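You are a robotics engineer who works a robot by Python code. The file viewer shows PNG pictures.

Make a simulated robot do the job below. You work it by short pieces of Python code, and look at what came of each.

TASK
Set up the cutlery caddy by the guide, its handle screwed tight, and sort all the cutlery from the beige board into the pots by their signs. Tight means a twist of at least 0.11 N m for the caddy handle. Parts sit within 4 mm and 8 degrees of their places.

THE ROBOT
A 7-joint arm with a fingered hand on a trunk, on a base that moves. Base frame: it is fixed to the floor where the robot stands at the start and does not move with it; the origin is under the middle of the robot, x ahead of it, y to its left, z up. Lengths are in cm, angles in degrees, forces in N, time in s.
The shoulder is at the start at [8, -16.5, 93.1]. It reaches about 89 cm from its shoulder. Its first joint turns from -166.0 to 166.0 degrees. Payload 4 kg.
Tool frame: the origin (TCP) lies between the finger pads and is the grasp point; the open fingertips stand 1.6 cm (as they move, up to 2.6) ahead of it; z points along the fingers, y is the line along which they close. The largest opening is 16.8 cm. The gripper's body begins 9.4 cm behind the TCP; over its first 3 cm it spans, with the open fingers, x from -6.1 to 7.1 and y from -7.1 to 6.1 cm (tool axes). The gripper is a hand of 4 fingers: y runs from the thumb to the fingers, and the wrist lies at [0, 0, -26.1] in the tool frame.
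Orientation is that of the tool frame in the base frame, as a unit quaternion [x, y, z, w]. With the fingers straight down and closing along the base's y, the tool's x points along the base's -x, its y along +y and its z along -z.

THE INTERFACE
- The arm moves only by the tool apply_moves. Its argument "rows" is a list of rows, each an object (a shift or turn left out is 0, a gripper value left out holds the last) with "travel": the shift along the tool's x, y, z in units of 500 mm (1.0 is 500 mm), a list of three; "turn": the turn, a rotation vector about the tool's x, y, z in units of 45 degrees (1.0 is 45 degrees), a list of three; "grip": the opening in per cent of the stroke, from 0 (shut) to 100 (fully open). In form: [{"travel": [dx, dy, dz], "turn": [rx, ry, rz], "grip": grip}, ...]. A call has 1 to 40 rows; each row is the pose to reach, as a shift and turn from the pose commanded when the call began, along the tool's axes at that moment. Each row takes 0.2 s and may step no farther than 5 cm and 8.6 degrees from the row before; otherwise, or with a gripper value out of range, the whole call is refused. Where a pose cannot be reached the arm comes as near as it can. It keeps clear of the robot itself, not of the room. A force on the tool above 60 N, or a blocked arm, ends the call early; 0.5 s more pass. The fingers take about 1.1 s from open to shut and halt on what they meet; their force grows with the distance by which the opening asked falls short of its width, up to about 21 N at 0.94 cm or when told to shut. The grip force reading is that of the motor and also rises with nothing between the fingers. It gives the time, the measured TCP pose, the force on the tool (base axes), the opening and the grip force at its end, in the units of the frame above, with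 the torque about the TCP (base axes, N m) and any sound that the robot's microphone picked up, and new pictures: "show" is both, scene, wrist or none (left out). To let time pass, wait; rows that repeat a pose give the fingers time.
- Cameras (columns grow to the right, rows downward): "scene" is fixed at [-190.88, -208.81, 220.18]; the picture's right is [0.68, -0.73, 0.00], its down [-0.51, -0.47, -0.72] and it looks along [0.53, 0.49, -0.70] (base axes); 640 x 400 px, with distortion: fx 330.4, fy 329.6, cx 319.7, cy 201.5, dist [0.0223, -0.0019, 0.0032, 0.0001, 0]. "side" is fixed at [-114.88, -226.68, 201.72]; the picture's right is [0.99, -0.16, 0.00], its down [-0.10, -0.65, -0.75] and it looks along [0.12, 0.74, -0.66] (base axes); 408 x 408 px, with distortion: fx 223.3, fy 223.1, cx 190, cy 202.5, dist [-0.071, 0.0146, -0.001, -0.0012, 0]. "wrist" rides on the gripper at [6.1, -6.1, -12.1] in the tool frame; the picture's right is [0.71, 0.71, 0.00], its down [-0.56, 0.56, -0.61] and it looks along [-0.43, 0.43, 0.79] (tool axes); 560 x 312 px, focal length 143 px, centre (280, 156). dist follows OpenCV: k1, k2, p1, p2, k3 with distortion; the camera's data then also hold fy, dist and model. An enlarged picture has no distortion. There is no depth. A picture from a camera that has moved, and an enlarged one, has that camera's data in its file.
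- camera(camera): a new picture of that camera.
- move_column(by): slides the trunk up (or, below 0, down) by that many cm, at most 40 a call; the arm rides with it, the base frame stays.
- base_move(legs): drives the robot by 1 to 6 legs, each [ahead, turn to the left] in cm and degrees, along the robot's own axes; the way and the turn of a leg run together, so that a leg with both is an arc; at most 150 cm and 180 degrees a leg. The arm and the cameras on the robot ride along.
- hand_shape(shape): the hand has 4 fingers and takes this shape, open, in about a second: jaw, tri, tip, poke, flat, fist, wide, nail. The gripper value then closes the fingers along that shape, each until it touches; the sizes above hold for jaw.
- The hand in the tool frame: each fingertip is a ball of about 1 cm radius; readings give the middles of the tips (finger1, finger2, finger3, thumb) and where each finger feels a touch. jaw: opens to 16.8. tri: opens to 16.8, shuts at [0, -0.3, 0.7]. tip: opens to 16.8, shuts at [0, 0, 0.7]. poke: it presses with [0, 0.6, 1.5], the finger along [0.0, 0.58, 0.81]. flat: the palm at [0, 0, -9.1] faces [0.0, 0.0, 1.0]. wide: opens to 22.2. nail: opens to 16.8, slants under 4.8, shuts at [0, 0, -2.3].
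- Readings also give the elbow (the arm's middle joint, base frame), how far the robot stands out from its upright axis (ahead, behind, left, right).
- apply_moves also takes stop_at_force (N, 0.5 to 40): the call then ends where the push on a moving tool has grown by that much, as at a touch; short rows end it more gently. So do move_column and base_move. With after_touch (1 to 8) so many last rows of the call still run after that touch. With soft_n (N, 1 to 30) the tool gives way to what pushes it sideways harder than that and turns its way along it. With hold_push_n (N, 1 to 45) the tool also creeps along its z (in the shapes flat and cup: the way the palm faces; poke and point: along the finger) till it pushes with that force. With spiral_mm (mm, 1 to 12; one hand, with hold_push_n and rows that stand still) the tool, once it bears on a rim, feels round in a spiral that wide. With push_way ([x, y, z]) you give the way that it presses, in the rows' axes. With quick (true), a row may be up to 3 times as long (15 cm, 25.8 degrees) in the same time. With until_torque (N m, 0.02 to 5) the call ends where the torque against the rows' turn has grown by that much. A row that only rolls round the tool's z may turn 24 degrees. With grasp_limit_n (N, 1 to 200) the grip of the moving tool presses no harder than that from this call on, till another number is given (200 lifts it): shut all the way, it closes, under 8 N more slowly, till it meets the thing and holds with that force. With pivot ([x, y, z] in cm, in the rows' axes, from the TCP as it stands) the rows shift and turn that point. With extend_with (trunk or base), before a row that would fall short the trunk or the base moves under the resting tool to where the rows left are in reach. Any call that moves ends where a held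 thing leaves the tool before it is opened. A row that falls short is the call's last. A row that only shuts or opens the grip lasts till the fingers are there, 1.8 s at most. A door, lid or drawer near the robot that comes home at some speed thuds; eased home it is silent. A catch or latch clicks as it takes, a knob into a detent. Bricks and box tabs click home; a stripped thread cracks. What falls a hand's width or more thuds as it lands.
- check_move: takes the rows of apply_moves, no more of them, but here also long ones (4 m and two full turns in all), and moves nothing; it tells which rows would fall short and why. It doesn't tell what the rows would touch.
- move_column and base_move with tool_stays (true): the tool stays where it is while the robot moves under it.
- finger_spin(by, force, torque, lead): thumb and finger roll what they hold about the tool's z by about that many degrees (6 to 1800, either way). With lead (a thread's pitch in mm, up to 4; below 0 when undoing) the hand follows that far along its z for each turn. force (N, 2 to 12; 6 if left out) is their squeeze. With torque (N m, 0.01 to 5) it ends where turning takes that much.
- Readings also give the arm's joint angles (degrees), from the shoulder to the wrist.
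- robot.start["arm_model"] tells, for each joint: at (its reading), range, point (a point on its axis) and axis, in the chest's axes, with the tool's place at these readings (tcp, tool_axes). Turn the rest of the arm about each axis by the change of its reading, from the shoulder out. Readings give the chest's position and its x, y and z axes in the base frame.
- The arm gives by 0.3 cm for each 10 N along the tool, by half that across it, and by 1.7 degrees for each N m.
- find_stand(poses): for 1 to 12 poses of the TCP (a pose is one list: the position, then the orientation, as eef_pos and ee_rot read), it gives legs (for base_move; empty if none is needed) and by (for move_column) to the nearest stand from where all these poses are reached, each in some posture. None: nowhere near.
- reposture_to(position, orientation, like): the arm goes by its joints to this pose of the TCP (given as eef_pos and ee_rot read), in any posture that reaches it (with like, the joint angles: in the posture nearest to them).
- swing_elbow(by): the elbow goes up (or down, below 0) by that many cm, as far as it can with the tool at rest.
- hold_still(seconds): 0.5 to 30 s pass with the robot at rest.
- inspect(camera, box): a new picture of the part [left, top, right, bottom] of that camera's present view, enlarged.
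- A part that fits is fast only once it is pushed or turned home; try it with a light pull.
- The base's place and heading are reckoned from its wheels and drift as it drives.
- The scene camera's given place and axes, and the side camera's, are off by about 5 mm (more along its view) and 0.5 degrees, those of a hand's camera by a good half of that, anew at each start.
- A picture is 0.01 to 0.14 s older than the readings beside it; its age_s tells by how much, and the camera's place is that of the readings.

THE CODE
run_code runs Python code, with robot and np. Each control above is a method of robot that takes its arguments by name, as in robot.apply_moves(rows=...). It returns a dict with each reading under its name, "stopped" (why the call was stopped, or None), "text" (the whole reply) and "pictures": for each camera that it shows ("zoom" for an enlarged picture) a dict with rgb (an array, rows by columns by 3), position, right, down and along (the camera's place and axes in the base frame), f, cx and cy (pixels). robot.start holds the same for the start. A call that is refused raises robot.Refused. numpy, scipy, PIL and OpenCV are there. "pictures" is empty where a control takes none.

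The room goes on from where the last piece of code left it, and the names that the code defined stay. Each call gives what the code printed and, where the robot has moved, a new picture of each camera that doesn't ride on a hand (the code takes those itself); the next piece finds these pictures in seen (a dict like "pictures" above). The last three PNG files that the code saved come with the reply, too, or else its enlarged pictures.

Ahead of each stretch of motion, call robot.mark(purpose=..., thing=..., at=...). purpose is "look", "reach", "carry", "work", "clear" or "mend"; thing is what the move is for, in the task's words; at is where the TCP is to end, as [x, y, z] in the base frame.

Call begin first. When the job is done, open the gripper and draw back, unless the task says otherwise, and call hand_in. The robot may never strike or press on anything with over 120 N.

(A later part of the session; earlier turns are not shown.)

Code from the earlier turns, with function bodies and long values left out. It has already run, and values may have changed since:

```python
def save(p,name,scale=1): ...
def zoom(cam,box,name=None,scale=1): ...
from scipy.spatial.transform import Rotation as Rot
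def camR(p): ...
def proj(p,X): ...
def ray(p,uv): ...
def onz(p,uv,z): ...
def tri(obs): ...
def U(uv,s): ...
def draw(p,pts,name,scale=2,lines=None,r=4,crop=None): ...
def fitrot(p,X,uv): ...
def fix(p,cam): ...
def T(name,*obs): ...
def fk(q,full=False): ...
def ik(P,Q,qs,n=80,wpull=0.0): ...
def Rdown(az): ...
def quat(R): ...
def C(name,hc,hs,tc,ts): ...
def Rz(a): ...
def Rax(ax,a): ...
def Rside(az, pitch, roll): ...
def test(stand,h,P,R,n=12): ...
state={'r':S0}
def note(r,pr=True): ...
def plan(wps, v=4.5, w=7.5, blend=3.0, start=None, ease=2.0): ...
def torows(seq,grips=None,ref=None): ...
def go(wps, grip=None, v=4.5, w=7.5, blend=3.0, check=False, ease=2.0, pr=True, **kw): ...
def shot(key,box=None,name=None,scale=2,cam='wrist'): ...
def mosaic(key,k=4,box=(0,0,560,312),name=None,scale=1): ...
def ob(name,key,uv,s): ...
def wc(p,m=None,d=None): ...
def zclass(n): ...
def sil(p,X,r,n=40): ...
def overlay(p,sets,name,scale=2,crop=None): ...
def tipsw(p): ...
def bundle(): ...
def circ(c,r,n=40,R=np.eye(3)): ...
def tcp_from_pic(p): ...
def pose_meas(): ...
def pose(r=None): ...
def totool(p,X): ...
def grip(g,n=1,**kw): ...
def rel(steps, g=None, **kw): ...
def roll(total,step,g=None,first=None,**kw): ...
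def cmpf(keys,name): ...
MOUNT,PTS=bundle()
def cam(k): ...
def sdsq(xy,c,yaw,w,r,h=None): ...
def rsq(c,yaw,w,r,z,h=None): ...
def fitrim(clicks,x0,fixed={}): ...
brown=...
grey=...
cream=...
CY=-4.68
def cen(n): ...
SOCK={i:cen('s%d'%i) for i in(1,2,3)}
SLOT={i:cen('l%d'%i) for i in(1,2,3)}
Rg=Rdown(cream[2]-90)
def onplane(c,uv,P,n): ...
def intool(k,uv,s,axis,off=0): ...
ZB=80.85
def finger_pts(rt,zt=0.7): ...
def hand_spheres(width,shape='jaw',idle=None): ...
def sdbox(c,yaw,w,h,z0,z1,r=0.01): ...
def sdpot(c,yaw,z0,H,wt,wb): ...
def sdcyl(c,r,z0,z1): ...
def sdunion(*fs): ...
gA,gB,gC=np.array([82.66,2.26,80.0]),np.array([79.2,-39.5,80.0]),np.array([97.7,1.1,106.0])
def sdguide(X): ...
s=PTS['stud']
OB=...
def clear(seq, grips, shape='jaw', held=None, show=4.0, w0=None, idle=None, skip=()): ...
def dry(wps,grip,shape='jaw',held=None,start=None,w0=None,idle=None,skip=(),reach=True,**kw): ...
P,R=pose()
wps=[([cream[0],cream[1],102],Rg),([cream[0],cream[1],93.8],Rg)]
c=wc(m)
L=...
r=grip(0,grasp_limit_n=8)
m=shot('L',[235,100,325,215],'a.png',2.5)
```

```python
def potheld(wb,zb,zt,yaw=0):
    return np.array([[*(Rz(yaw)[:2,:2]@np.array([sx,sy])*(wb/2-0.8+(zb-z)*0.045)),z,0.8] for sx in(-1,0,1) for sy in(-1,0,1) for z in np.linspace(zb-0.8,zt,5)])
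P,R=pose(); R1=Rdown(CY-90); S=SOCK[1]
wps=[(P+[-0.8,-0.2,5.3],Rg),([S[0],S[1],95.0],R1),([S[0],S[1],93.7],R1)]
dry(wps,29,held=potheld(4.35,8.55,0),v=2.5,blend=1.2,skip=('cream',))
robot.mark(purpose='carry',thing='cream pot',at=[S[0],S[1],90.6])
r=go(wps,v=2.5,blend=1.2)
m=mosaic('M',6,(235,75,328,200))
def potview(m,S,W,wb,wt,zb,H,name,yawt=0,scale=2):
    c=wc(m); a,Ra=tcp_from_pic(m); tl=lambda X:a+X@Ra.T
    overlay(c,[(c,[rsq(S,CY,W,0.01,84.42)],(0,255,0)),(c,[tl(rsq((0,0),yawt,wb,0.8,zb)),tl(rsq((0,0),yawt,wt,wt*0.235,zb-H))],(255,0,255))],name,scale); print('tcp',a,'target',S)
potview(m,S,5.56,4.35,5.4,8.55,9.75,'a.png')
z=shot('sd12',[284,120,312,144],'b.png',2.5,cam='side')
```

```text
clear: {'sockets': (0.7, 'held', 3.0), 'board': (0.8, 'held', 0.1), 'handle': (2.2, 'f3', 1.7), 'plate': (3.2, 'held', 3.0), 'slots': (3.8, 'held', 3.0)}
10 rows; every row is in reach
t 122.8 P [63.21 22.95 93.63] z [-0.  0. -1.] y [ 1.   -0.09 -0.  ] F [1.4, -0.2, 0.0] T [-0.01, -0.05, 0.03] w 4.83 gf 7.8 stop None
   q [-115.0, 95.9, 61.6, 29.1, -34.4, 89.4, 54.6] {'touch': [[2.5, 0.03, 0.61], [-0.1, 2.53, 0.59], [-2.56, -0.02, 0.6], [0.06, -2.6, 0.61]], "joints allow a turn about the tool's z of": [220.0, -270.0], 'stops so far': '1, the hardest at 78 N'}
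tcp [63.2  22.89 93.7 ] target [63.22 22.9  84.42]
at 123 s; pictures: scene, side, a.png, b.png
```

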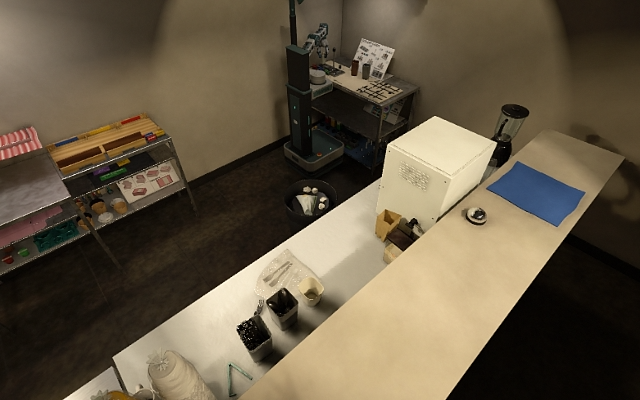

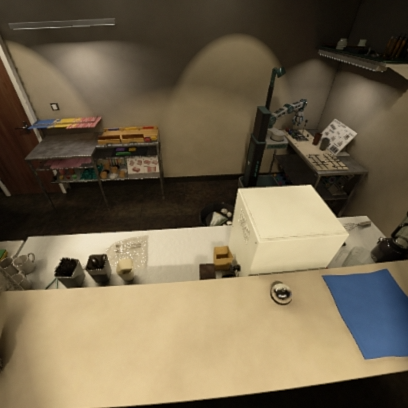

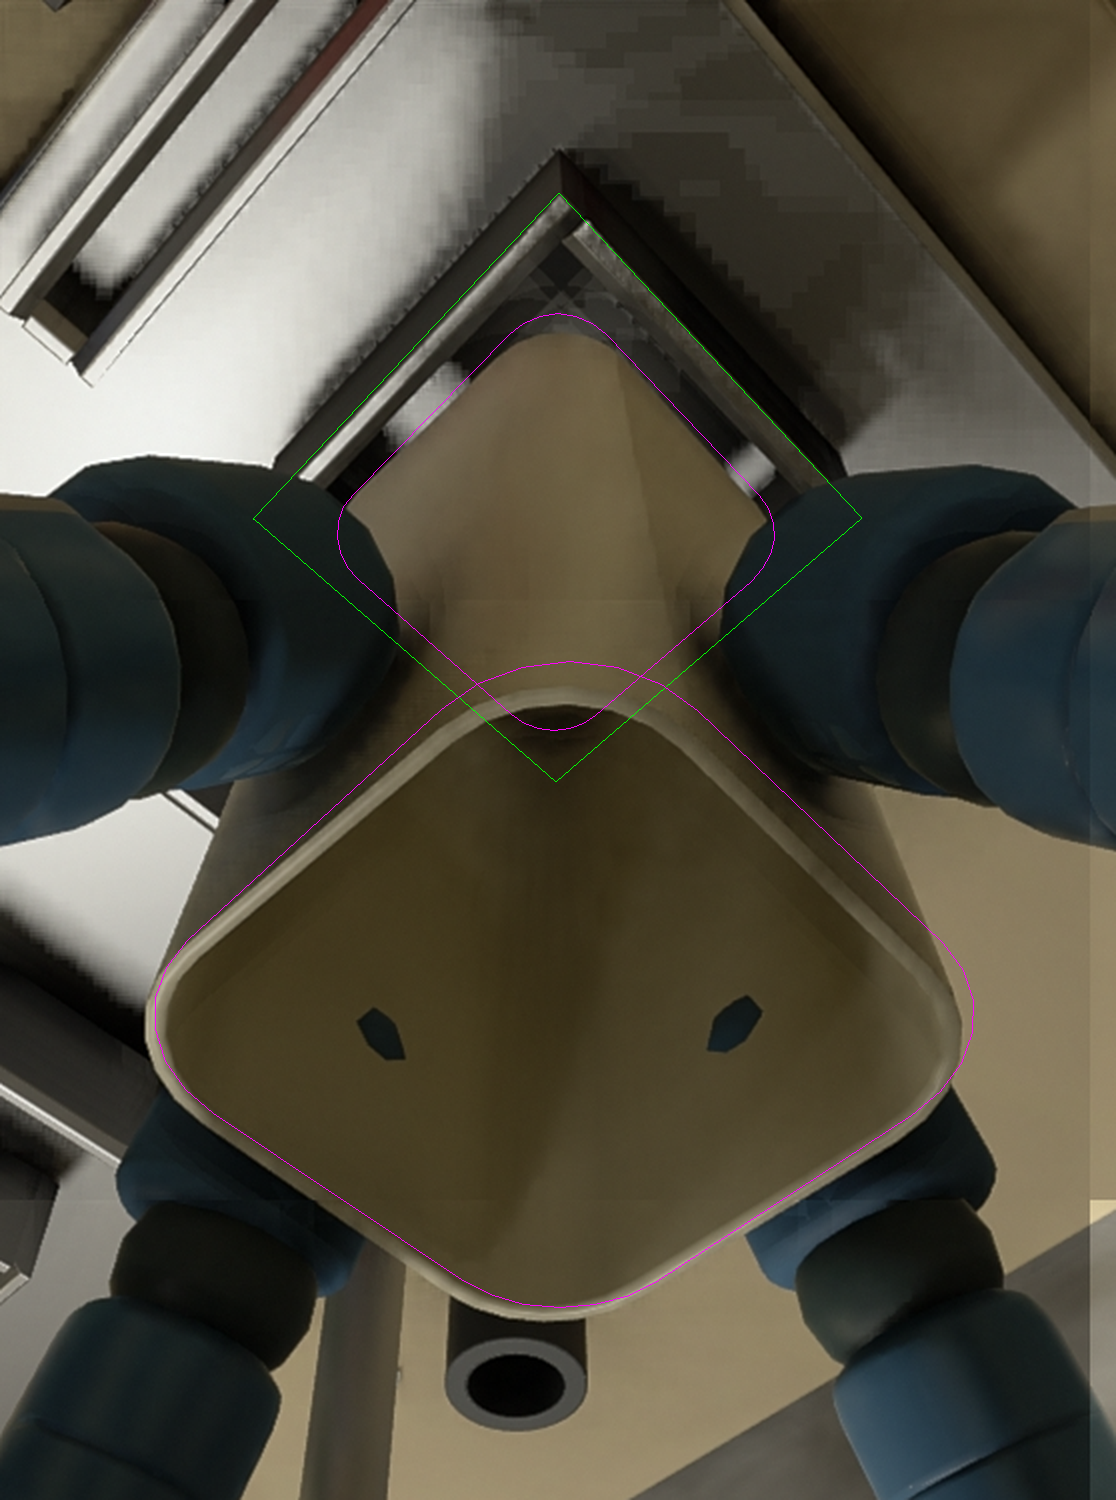

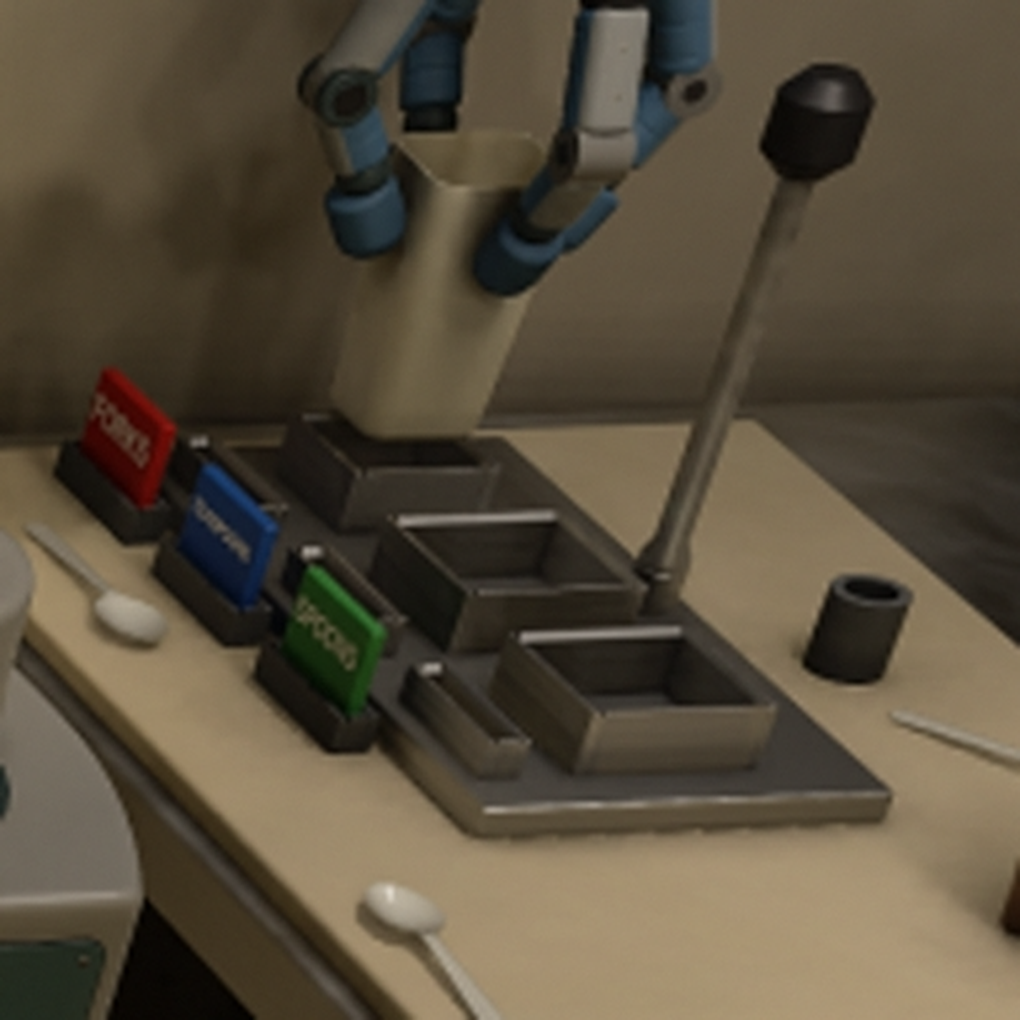

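```python
r=rel([[0.02,0.02,-z] for z in (0.5,1.0,1.5,2.0,2.4,2.7,2.95,3.15,3.3,3.45,3.6)],stop_at_force=6)
print(pose()[0])
z=shot('sd13',[284,120,312,144],'b.png',2,cam='side')
```

```text
t 125.7 P [63.23 23.17 90.41] z [-0.01  0.   -1.  ] y [ 1.   -0.09 -0.01] F [-0.5, 0.0, 1.0] T [0.01, -0.01, -0.01] w 4.86 gf 8.1 stop stopped in row 11: the force on the tool changed by as much as was asked; the commanded pose now lies on the row's line, as far along as the tool got
   q [-117.9, 98.6, 69.0, 21.7, -34.1, 89.5, 54.6] {'touch': [[2.47, -0.04, 0.61], [-0.02, 2.51, 0.68], [-2.52, -0.05, 0.63], [0.03, -2.6, 0.52]], "joints allow a turn about the tool's z of": [220.0, -270.0], 'stops so far': '1, the hardest at 78 N', 'stopped in row 11': "the force on the tool changed by as much as was asked; the commanded pose now lies on the row's line, as far along as the tool got"}
[63.34 23.05 90.44]
at 126 s; pictures: scene, side, b.png
```

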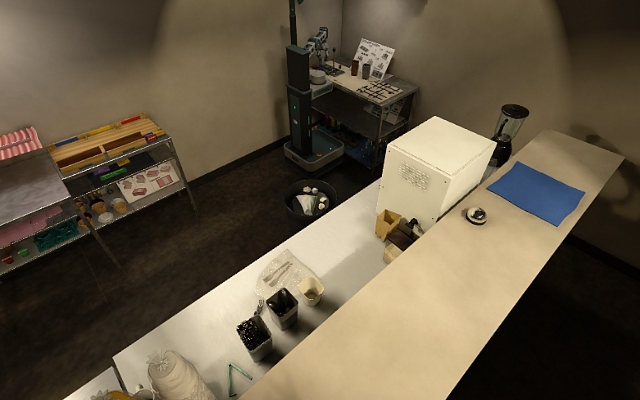

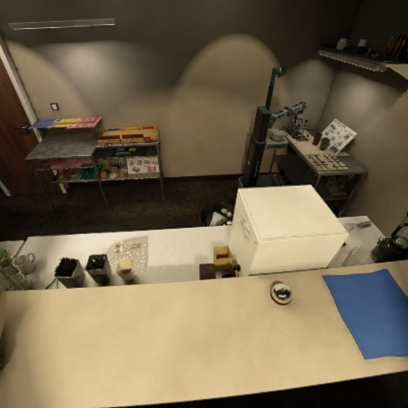

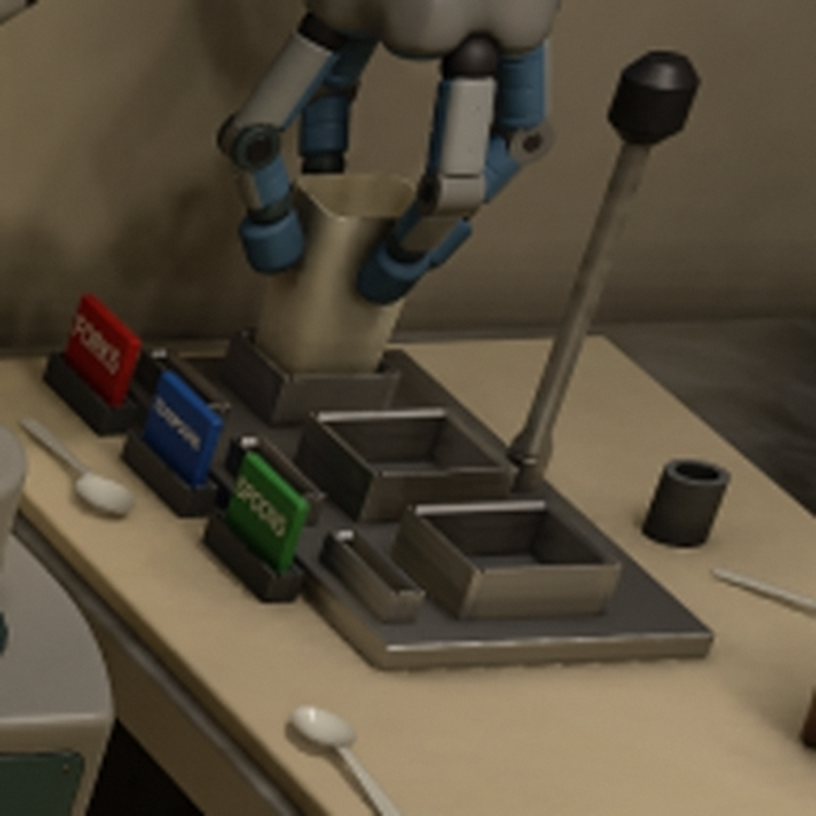

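```python
OB['cream']=sdpot(SOCK[1],CY,82,9.75,5.4,4.35)
robot.mark(purpose='clear',thing='cream pot',at=[63.2,22.9,97])
r=grip(46)
Rb=Rdown(brown[2]-45); P,R=pose()
wps=[(P+[-0.3,0,6],R),([60.5,20,106.5],Rdown(-82)),([63,3,106.5],Rdown(-52)),([brown[0],brown[1],103],Rb),([brown[0],brown[1],97.8],Rb)]
gf=lambda u:np.interp(u,[2.5,3.5],[46,68])
dry(wps,gf,v=4,blend=3);
```

```text
t 126.8 P [63.22 23.16 90.36] z [-0.01  0.   -1.  ] y [ 1.   -0.09 -0.01] F [0.4, 0.3, -0.6] T [0.04, 0.02, 0.01] w 7.71 gf 0.0 stop None
   q [-118.0, 98.6, 69.0, 21.8, -34.2, 89.4, 54.6] {'mean force': [0.07, 0.12, 0.37], "joints allow a turn about the tool's z of": [220.0, -270.0], 'stops so far': '1, the hardest at 78 N'}
clear: {'cream': (0.9, 'f3', 0.2), 'brown': (2.7, 'f1', 5.0), 'handle': (3.1, 'f2', 2.7)}
16 rows; every row is in reach
at 127 s; pictures: scene, side
```

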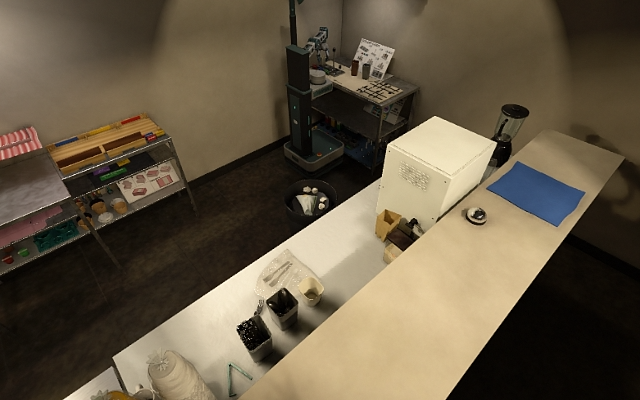

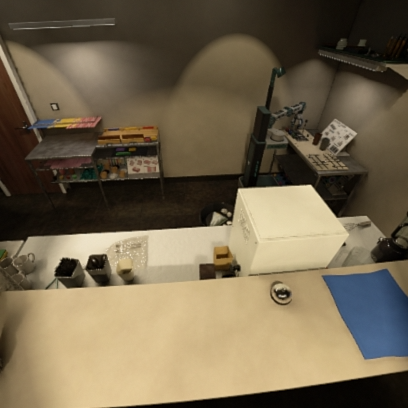

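```python
robot.mark(purpose='reach',thing='brown pot',at=[brown[0],brown[1],93])
r=go(wps,gf,v=3.5,blend=3)
m=mosaic('N',4,(140,0,420,230))
c=wc(m); overlay(c,[(c,[rsq(x,x[2],x[3],x[4],x[5]) for x in(brown,grey)]+[rsq(SOCK[3],CY,6.68,0.01,84.42)],(255,0,255))],'a.png',1.4)
```

```text
t 130.8 P [ 70.98 -12.46  98.05] z [ 0. -0. -1.] y [ 0.4   0.92 -0.  ] F [-0.3, 0.1, -0.8] T [-0.01, 0.0, 0.02] w 11.31 gf 0.1 stop None
   q [-67.9, 93.9, 51.7, 38.2, -71.3, 90.0, -25.2] {"joints allow a turn about the tool's z of": [330.0, -160.0], 'stops so far': '1, the hardest at 78 N'}
at 131 s; pictures: scene, side, a.png
```

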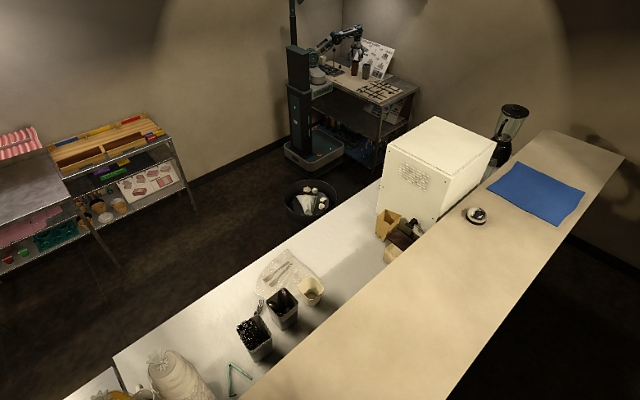

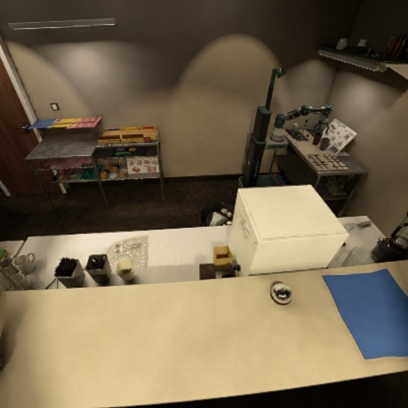

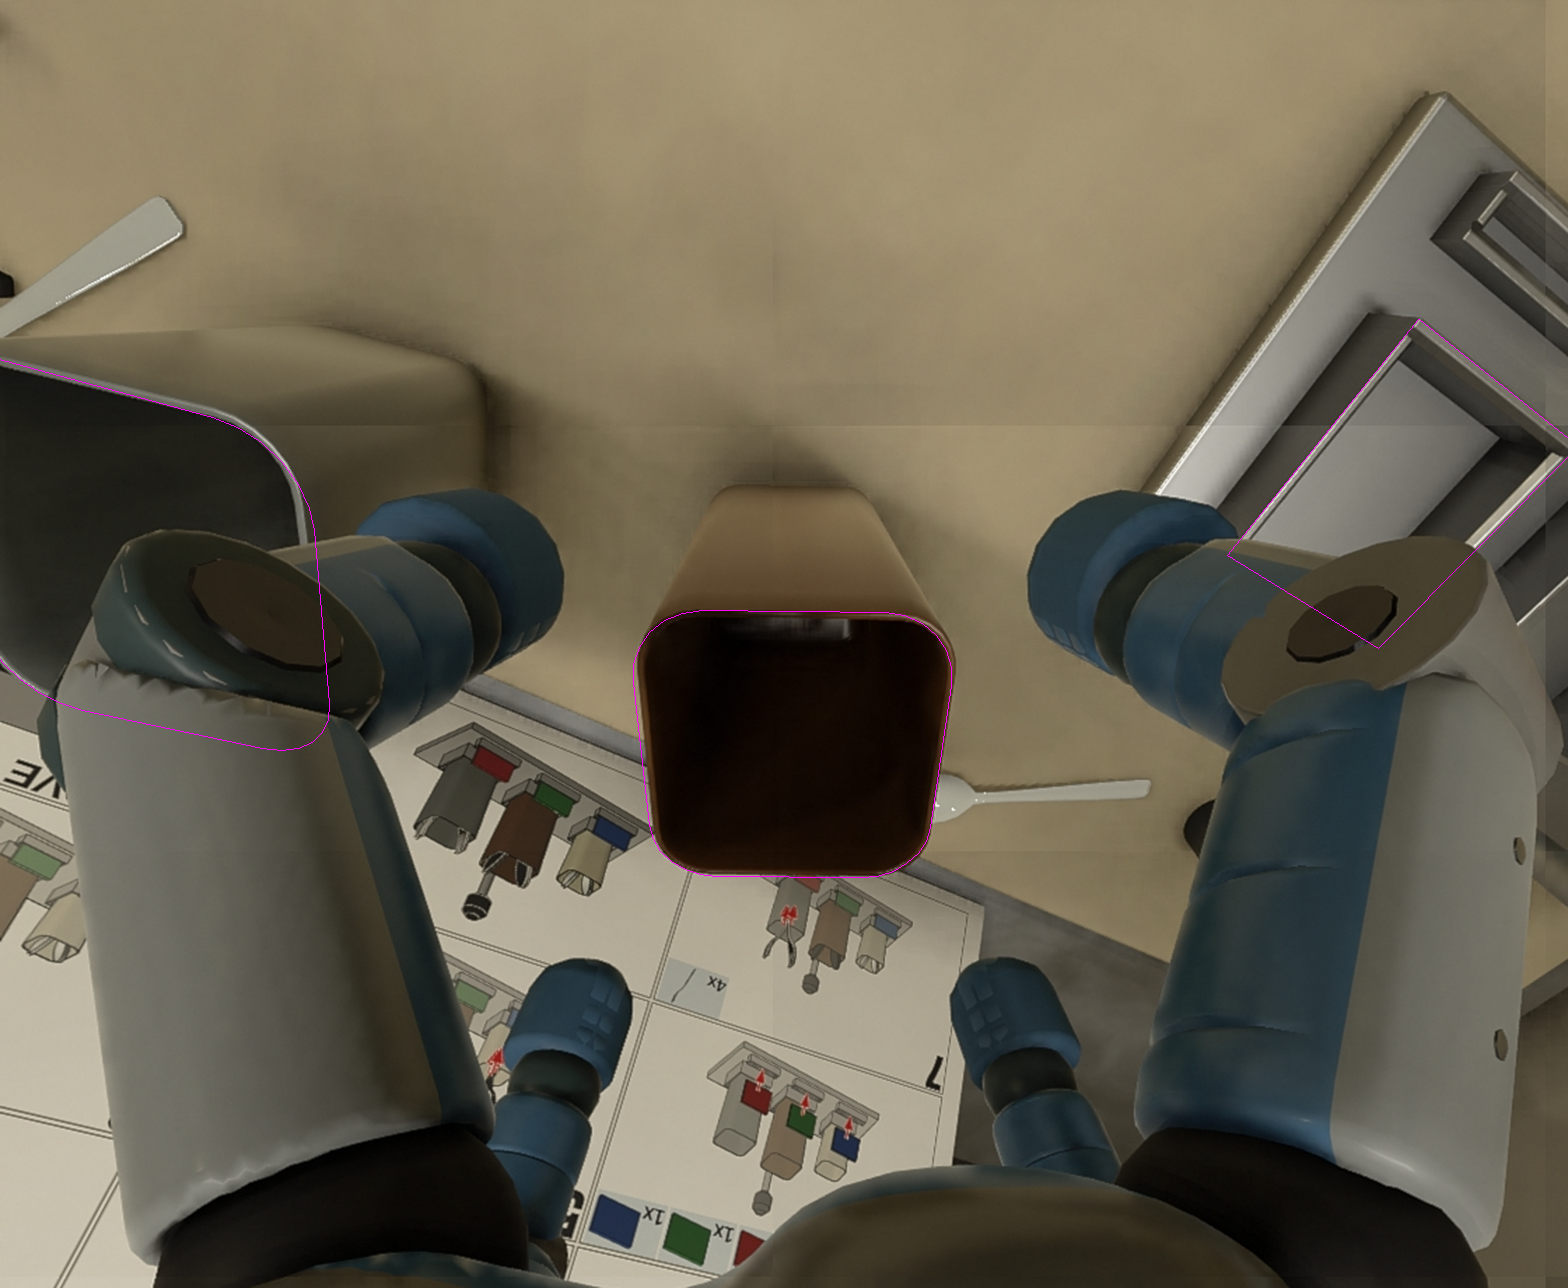

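```python
r=go([([brown[0],brown[1],93.4],Rb)],60,v=2.5)
r=grip(0,grasp_limit_n=8); print(r['fingertips'],pose()[0])
m=shot('O',[225,100,335,215],'a.png',2.5)
P,R=pose(); R2=Rdown(CY-45); S=SOCK[2]; hb=P[2]-ZB
wps=[(P+[-0.5,0.3,5.8],Rb),([62.0,1.5,99.2],Rdown(-45)),([S[0]-0.4,S[1],99.0],R2),([S[0],S[1],85.1+hb],R2)]
dry(wps,47,held=potheld(5.4,hb,-0.5,45),v=2.5,blend=1.5,skip=('brown',))
dry([([S[0],S[1],82+hb],R2),([S[0],S[1],104],R2)],58,start=(np.array([S[0],S[1],85.1+hb]),R2),skip=('brown',));
```

```text
t 132.1 P [ 71.02 -12.8   93.44] z [-0.01 -0.01 -1.  ] y [ 0.41  0.91 -0.01] F [-1.1, -0.5, 0.3] T [-0.01, -0.01, 0.04] w 10.06 gf 0.1 stop None
   q [-75.6, 101.1, 62.8, 27.2, -68.9, 90.4, -26.6] {"joints allow a turn about the tool's z of": [250.0, -160.0], 'stops so far': '1, the hardest at 78 N'}
t 134.2 P [ 71.06 -12.66  93.22] z [-0.01 -0.01 -1.  ] y [ 0.41  0.91 -0.01] F [-0.1, -0.9, -0.2] T [-0.01, -0.02, -0.01] w 6.95 gf 8.3 stop None
   q [-75.6, 101.1, 63.0, 27.0, -68.9, 90.4, -26.6] {'mean force': [0.17, -0.08, 0.08], 'touch': [[3.76, -0.04, 0.53], [0.1, 3.8, 0.68], [-3.66, 0.05, 0.56], [-0.02, -3.57, 0.59]], "joints allow a turn about the tool's z of": [250.0, -160.0], 'stops so far': '1, the hardest at 78 N'}
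[[4.37, 0.0, 0.75], [0.0, 4.43, 0.7], [-4.3, 0.01, 0.55], [0.01, -4.24, 0.6]] [ 71.   -12.79  93.26]
clear: {'handle': (-1.2, 'f2', 2.7), 'sockets': (0.6, 'held', 4.0), 'board': (0.8, 'held', 0.1), 'plate': (3.1, 'held', 4.0), 'slots': (3.3, 'held', 4.0), 'grey': (3.6, 'th', 0.1)}
16 rows; every row is in reach
clear: {'handle': (1.5, 'f3', 0.4)}
at 134 s; pictures: scene, side, a.png
```

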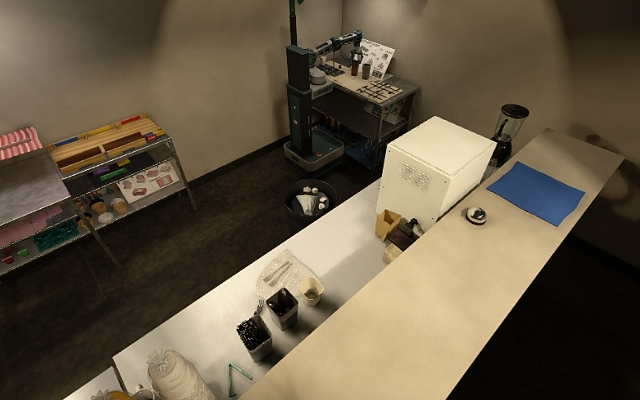

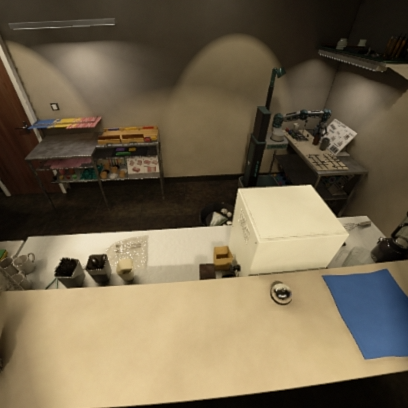

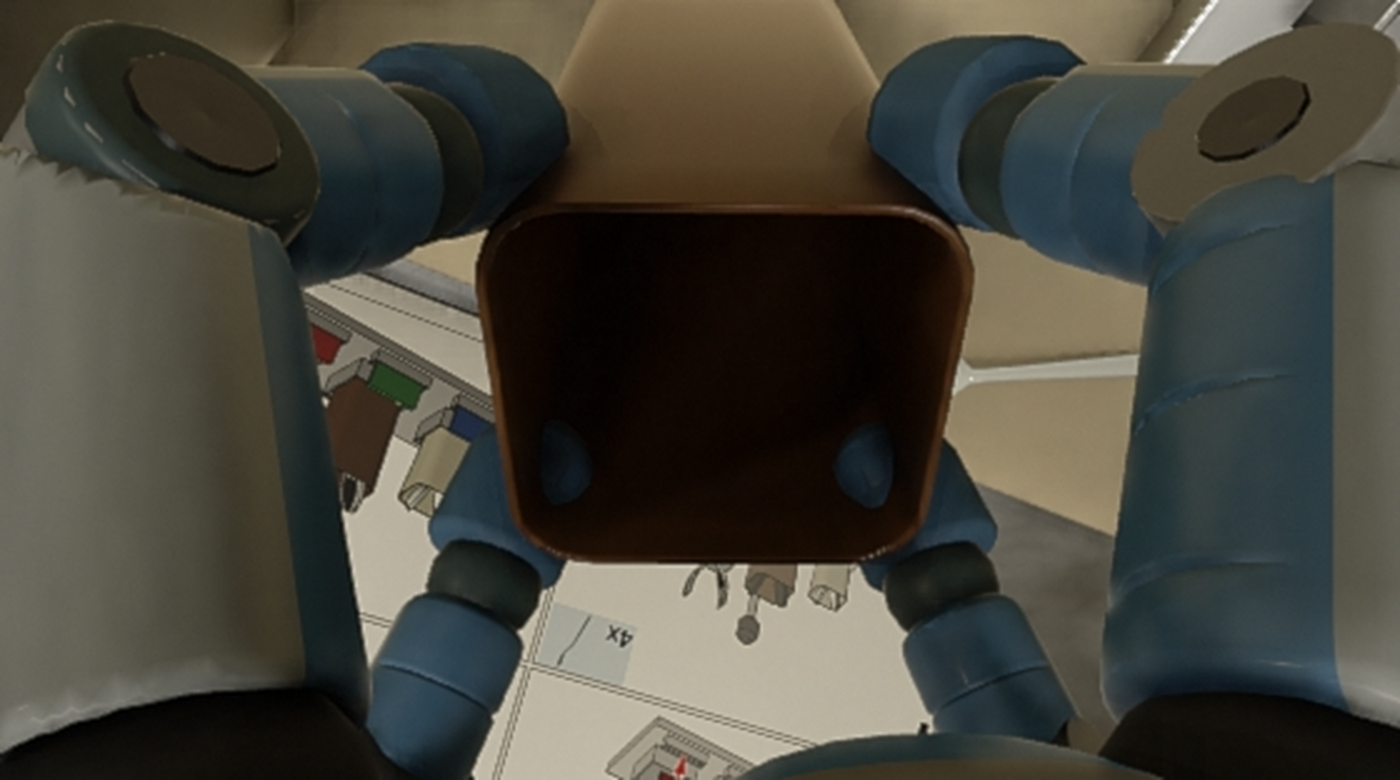

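```python
wps=[(P+[-0.7,0.3,6.0],Rb),([57.5,3,99.8],Rdown(-47)),([57.6,13.4,99.6],R2),([S[0]-0.25,S[1],98.6],R2),([S[0],S[1],85.1+hb],R2)]
seq=plan(wps,v=2.8,blend=2.0); b=clear(seq,[42]*len(seq),held=potheld(5.4,hb,-0.5,45),skip=('brown',)); b2=clear(seq,[42]*len(seq),skip=('brown',))
if b2['handle'][0]>1.3 and b['green'][0]>1:
    robot.mark(purpose='carry',thing='brown pot',at=[S[0],S[1],82+hb])
    r=go(wps,v=2.8,blend=2.0)
    m=mosaic('P',6,(235,65,328,200))
    potview(m,S,6.68,5.4,6.6,hb,13.45,'a.png',45)
    z=shot('sd14',[288,116,320,144],'b.png',2.5,cam='side')
```

```text
clear: {'sockets': (0.6, 'held', 5.0), 'board': (0.9, 'held', 0.1), 'handle': (0.9, 'held', 5.0), 'blue': (2.6, 'held', 3.0), 'green': (2.7, 'held', 2.7), 'plate': (3.1, 'held', 5.0), 'slots': (3.3, 'held', 5.0), 'grey': (3.9, 'th', 0.1)}
clear: {'handle': (1.4, 'f3', 5.0), 'grey': (3.9, 'th', 0.1)}
t 138.1 P [62.49 13.12 97.56] z [ 0.  0. -1.] y [0.76 0.65 0.  ] F [0.0, 0.1, -0.6] T [-0.04, -0.01, -0.07] w 6.95 gf 7.9 stop None
   q [-115.5, 109.2, 53.0, 36.9, -53.6, 89.9, 15.2] {'touch': [[3.68, -0.03, 0.58], [-0.01, 3.76, 0.72], [-3.66, 0.04, 0.52], [-0.03, -3.56, 0.57]], "joints allow a turn about the tool's z of": [270.0, -210.0], 'stops so far': '1, the hardest at 78 N'}
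tcp [62.36 13.02 97.51] target [62.39 12.94 84.42]
at 138 s; pictures: scene, side, a.png, b.png
```

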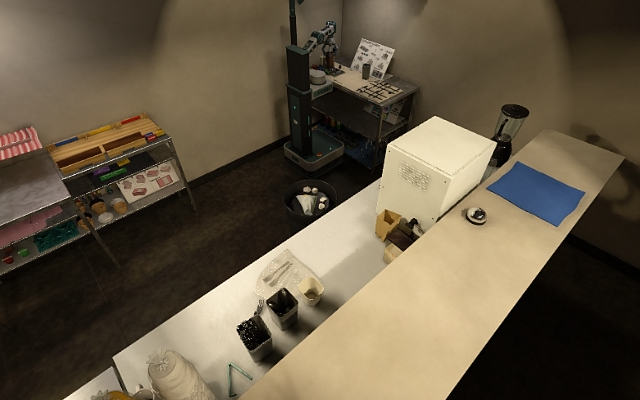

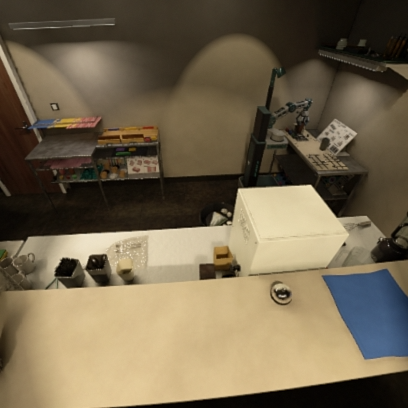

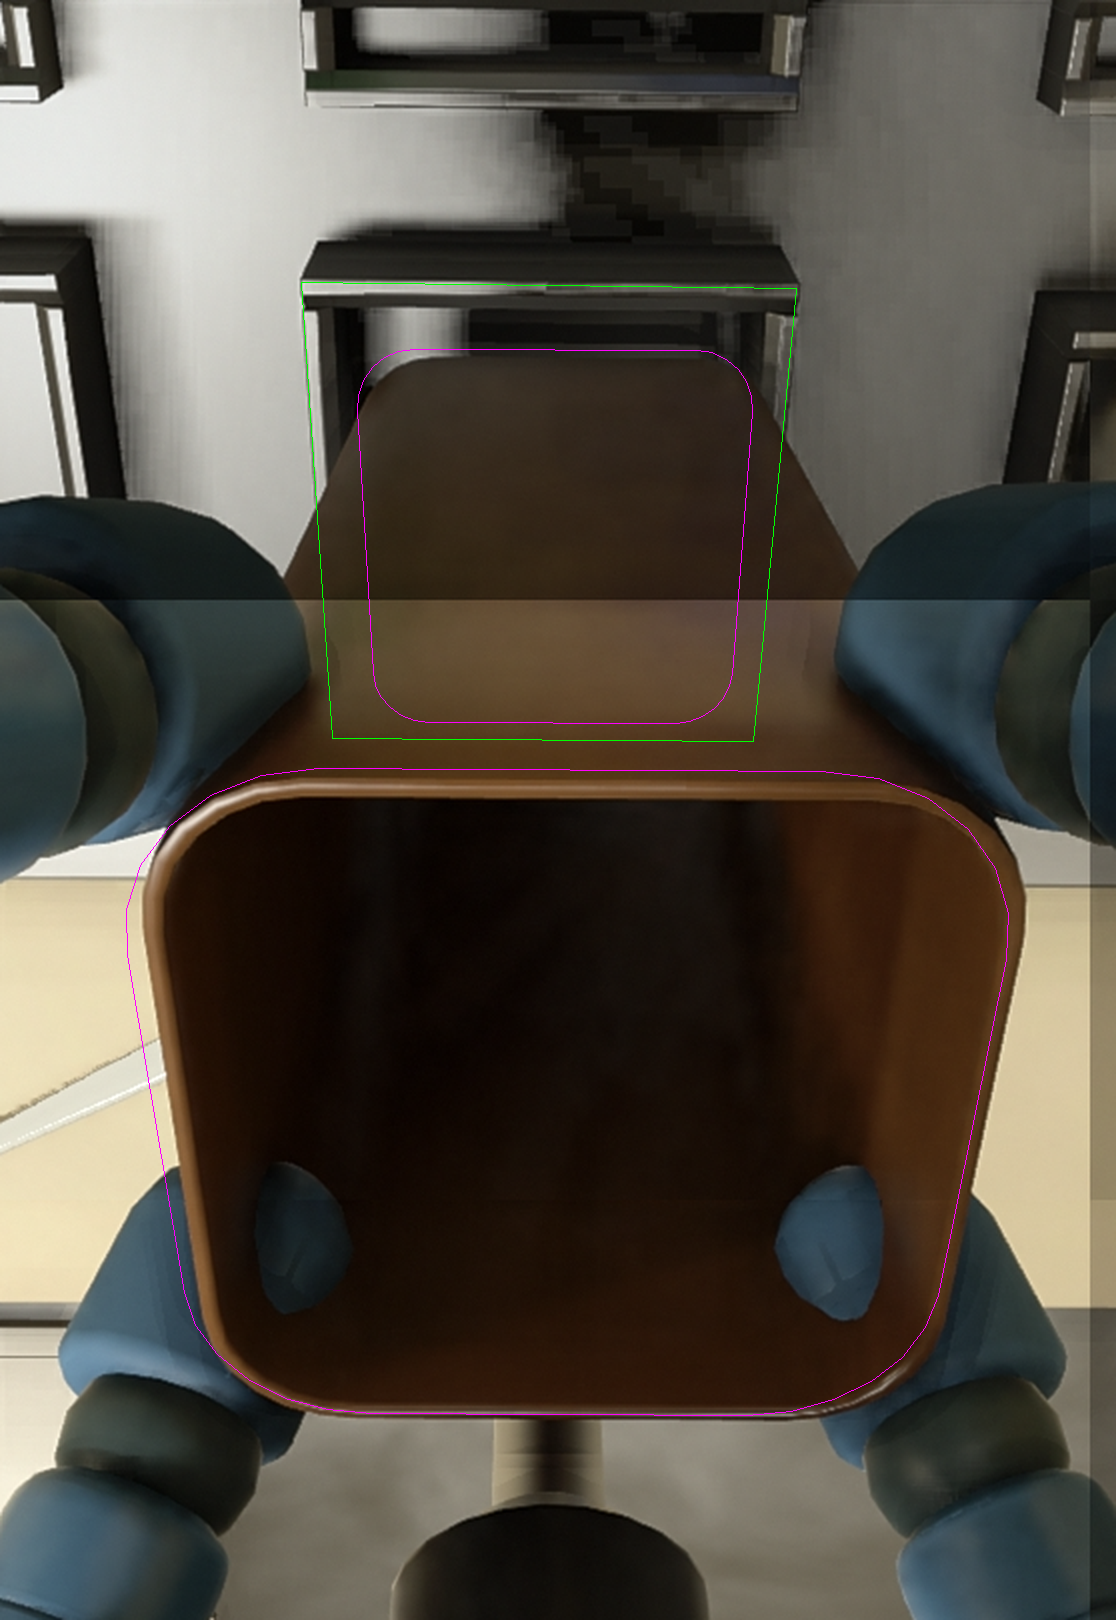

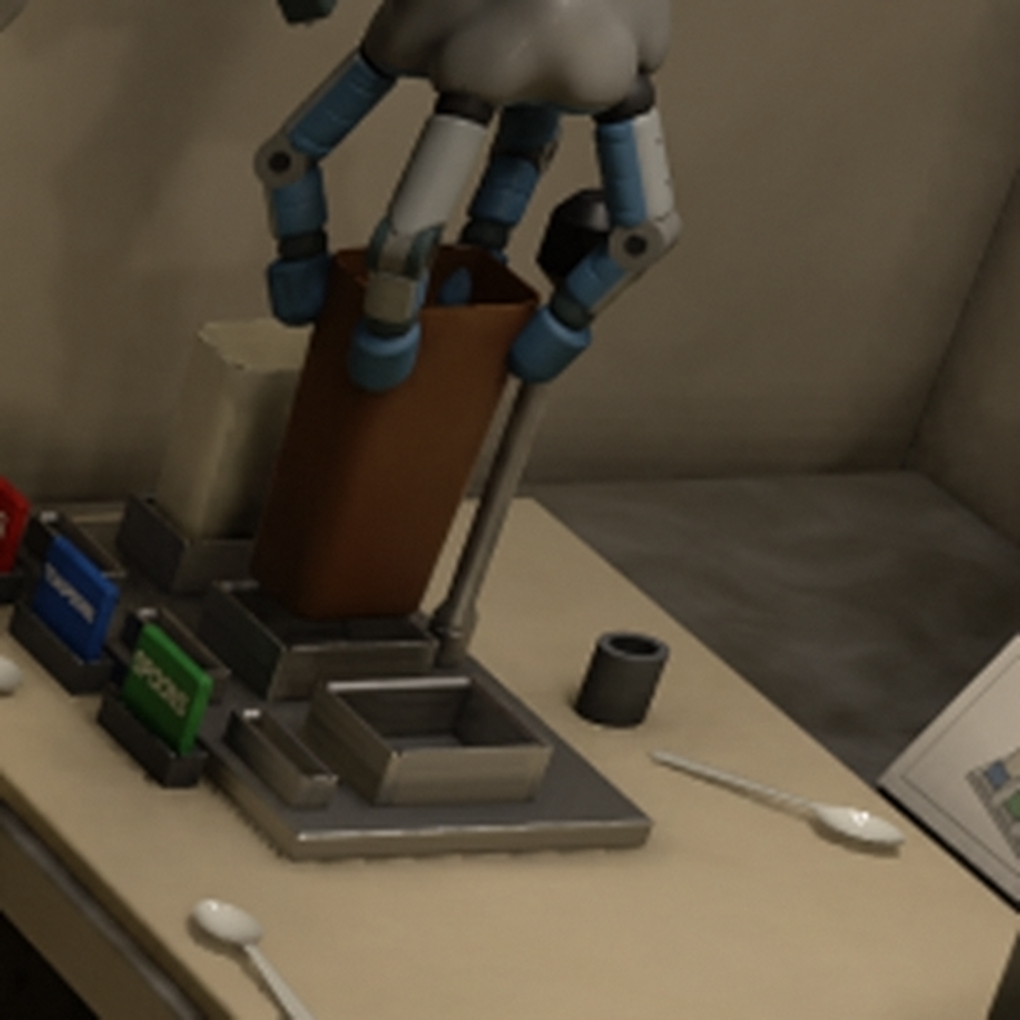

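```python
r=rel([[-0.04,-0.14,-z] for z in (0.4,0.9,1.4,1.9,2.3,2.6,2.85,3.05,3.2,3.35,3.5)],stop_at_force=6)
print(pose()[0],'expected z',82+hb)
OB['brown']=sdpot(SOCK[2],CY,82,13.45,6.6,5.4)
grey=fitrim([('A',1.4,[(0,455),(60,478),(115,498),(130,513),(0,632),(70,663)]),('N',1.4,[(0,357),(100,382),(200,405),(250,424),(290,468),(308,520),(0,662),(40,692)]),('zb',2.5,[(1407,442),(1430,418),(1470,399),(1530,408),(1585,425),(1591,437),(1560,458),(1520,474),(1460,462),(1415,451)]),
('zs2',3,[(551,110),(590,98),(645,93),(690,112),(738,143),(700,155),(645,163),(595,142)])],[71.5,-26,7,6.6,1.5,94.28],{3:brown[3],4:brown[4],5:brown[5]})
OB['grey']=sdpot(grey,grey[2],ZB,13.45,6.6,5.4)
```

```text
t 141.1 P [62.36 12.96 94.54] z [ 0.  0. -1.] y [0.76 0.65 0.  ] F [0.1, -0.2, 2.2] T [-0.02, 0.04, -0.03] w 6.92 gf 7.6 stop stopped in row 11: the force on the tool changed by as much as was asked; the commanded pose now lies on the row's line, as far along as the tool got
   q [-120.5, 113.8, 60.4, 29.4, -54.8, 90.0, 16.8] {'touch': [[3.75, -0.03, 0.55], [-0.02, 3.79, 0.6], [-3.59, -0.11, 0.65], [0.02, -3.65, 0.55]], "joints allow a turn about the tool's z of": [270.0, -210.0], 'stops so far': '1, the hardest at 78 N', 'stopped in row 11': "the force on the tool changed by as much as was asked; the commanded pose now lies on the row's line, as far along as the tool got"}
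[62.32 12.9  94.42] expected z 94.41459541495395
c [ 71.99 -25.64] yaw 8.5 w,r,z [ 6.61  1.51 94.28] rms 1.93
at 141 s; pictures: scene, side
```

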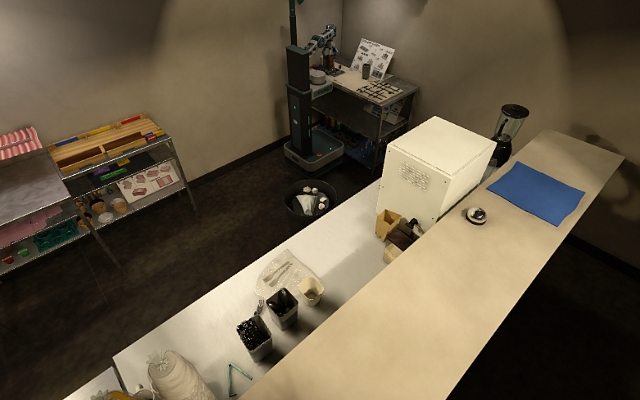

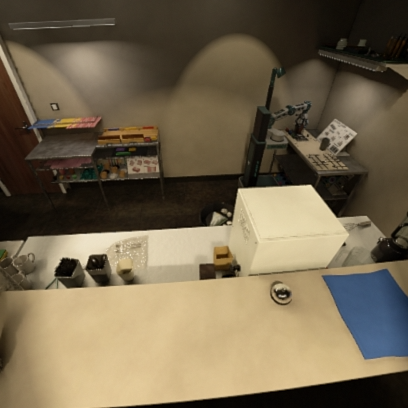

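```python
robot.mark(purpose='clear',thing='brown pot',at=[58,12,101])
r=grip(57)
P,R=pose(); Rgr=Rdown(grey[2]-45)
wps=[(P+[-0.2,0,5],R),([56.5,12.5,102],R),([58,-4,102.5],Rdown(-45)),([grey[0],grey[1],102],Rgr),([grey[0],grey[1],97.8],Rgr)]
gf=lambda u:np.interp(u,[3,3.6],[57,66])
seq=plan(wps,v=3.5,blend=2.5); b=clear(seq,[gf(u) for _,_,u in seq])
if b['handle'][0]>1.2 and b['brown'][0]>0.3:
    robot.mark(purpose='reach',thing='grey pot',at=[grey[0],grey[1],93.3])
    r=go(wps,gf,v=3.5,blend=2.5)
    m=mosaic('Q',4,(120,0,420,230))
    c=wc(m); overlay(c,[(c,[rsq(x,x[2],x[3],x[4],x[5]) for x in(grey,)],(255,0,255))],'a.png',1.3)
```

```text
t 142.2 P [62.34 13.01 94.5 ] z [ 0.  0. -1.] y [0.76 0.65 0.  ] F [0.2, 0.3, -0.1] T [0.05, 0.0, 0.02] w 9.51 gf 0.1 stop None
   q [-120.7, 114.0, 60.5, 29.3, -54.8, 89.9, 16.9] {'mean force': [0.04, -0.13, 0.61], "joints allow a turn about the tool's z of": [270.0, -210.0], 'stops so far': '1, the hardest at 78 N'}
clear: {'brown': (0.5, 'f2', 0.2), 'handle': (1.8, 'f3', 0.7), 'grey': (2.6, 'f1', 5.0)}
t 146.3 P [ 71.98 -25.63  97.75] z [-0.  0. -1.] y [0.6 0.8 0. ] F [0.5, 0.1, 0.0] T [0.02, 0.03, 0.01] w 10.91 gf 0.1 stop None
   q [-47.5, 85.2, 52.0, 38.3, -61.4, 89.9, -33.4] {"joints allow a turn about the tool's z of": [330.0, -160.0], 'stops so far': '1, the hardest at 78 N'}
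at 146 s; pictures: scene, side, a.png
```

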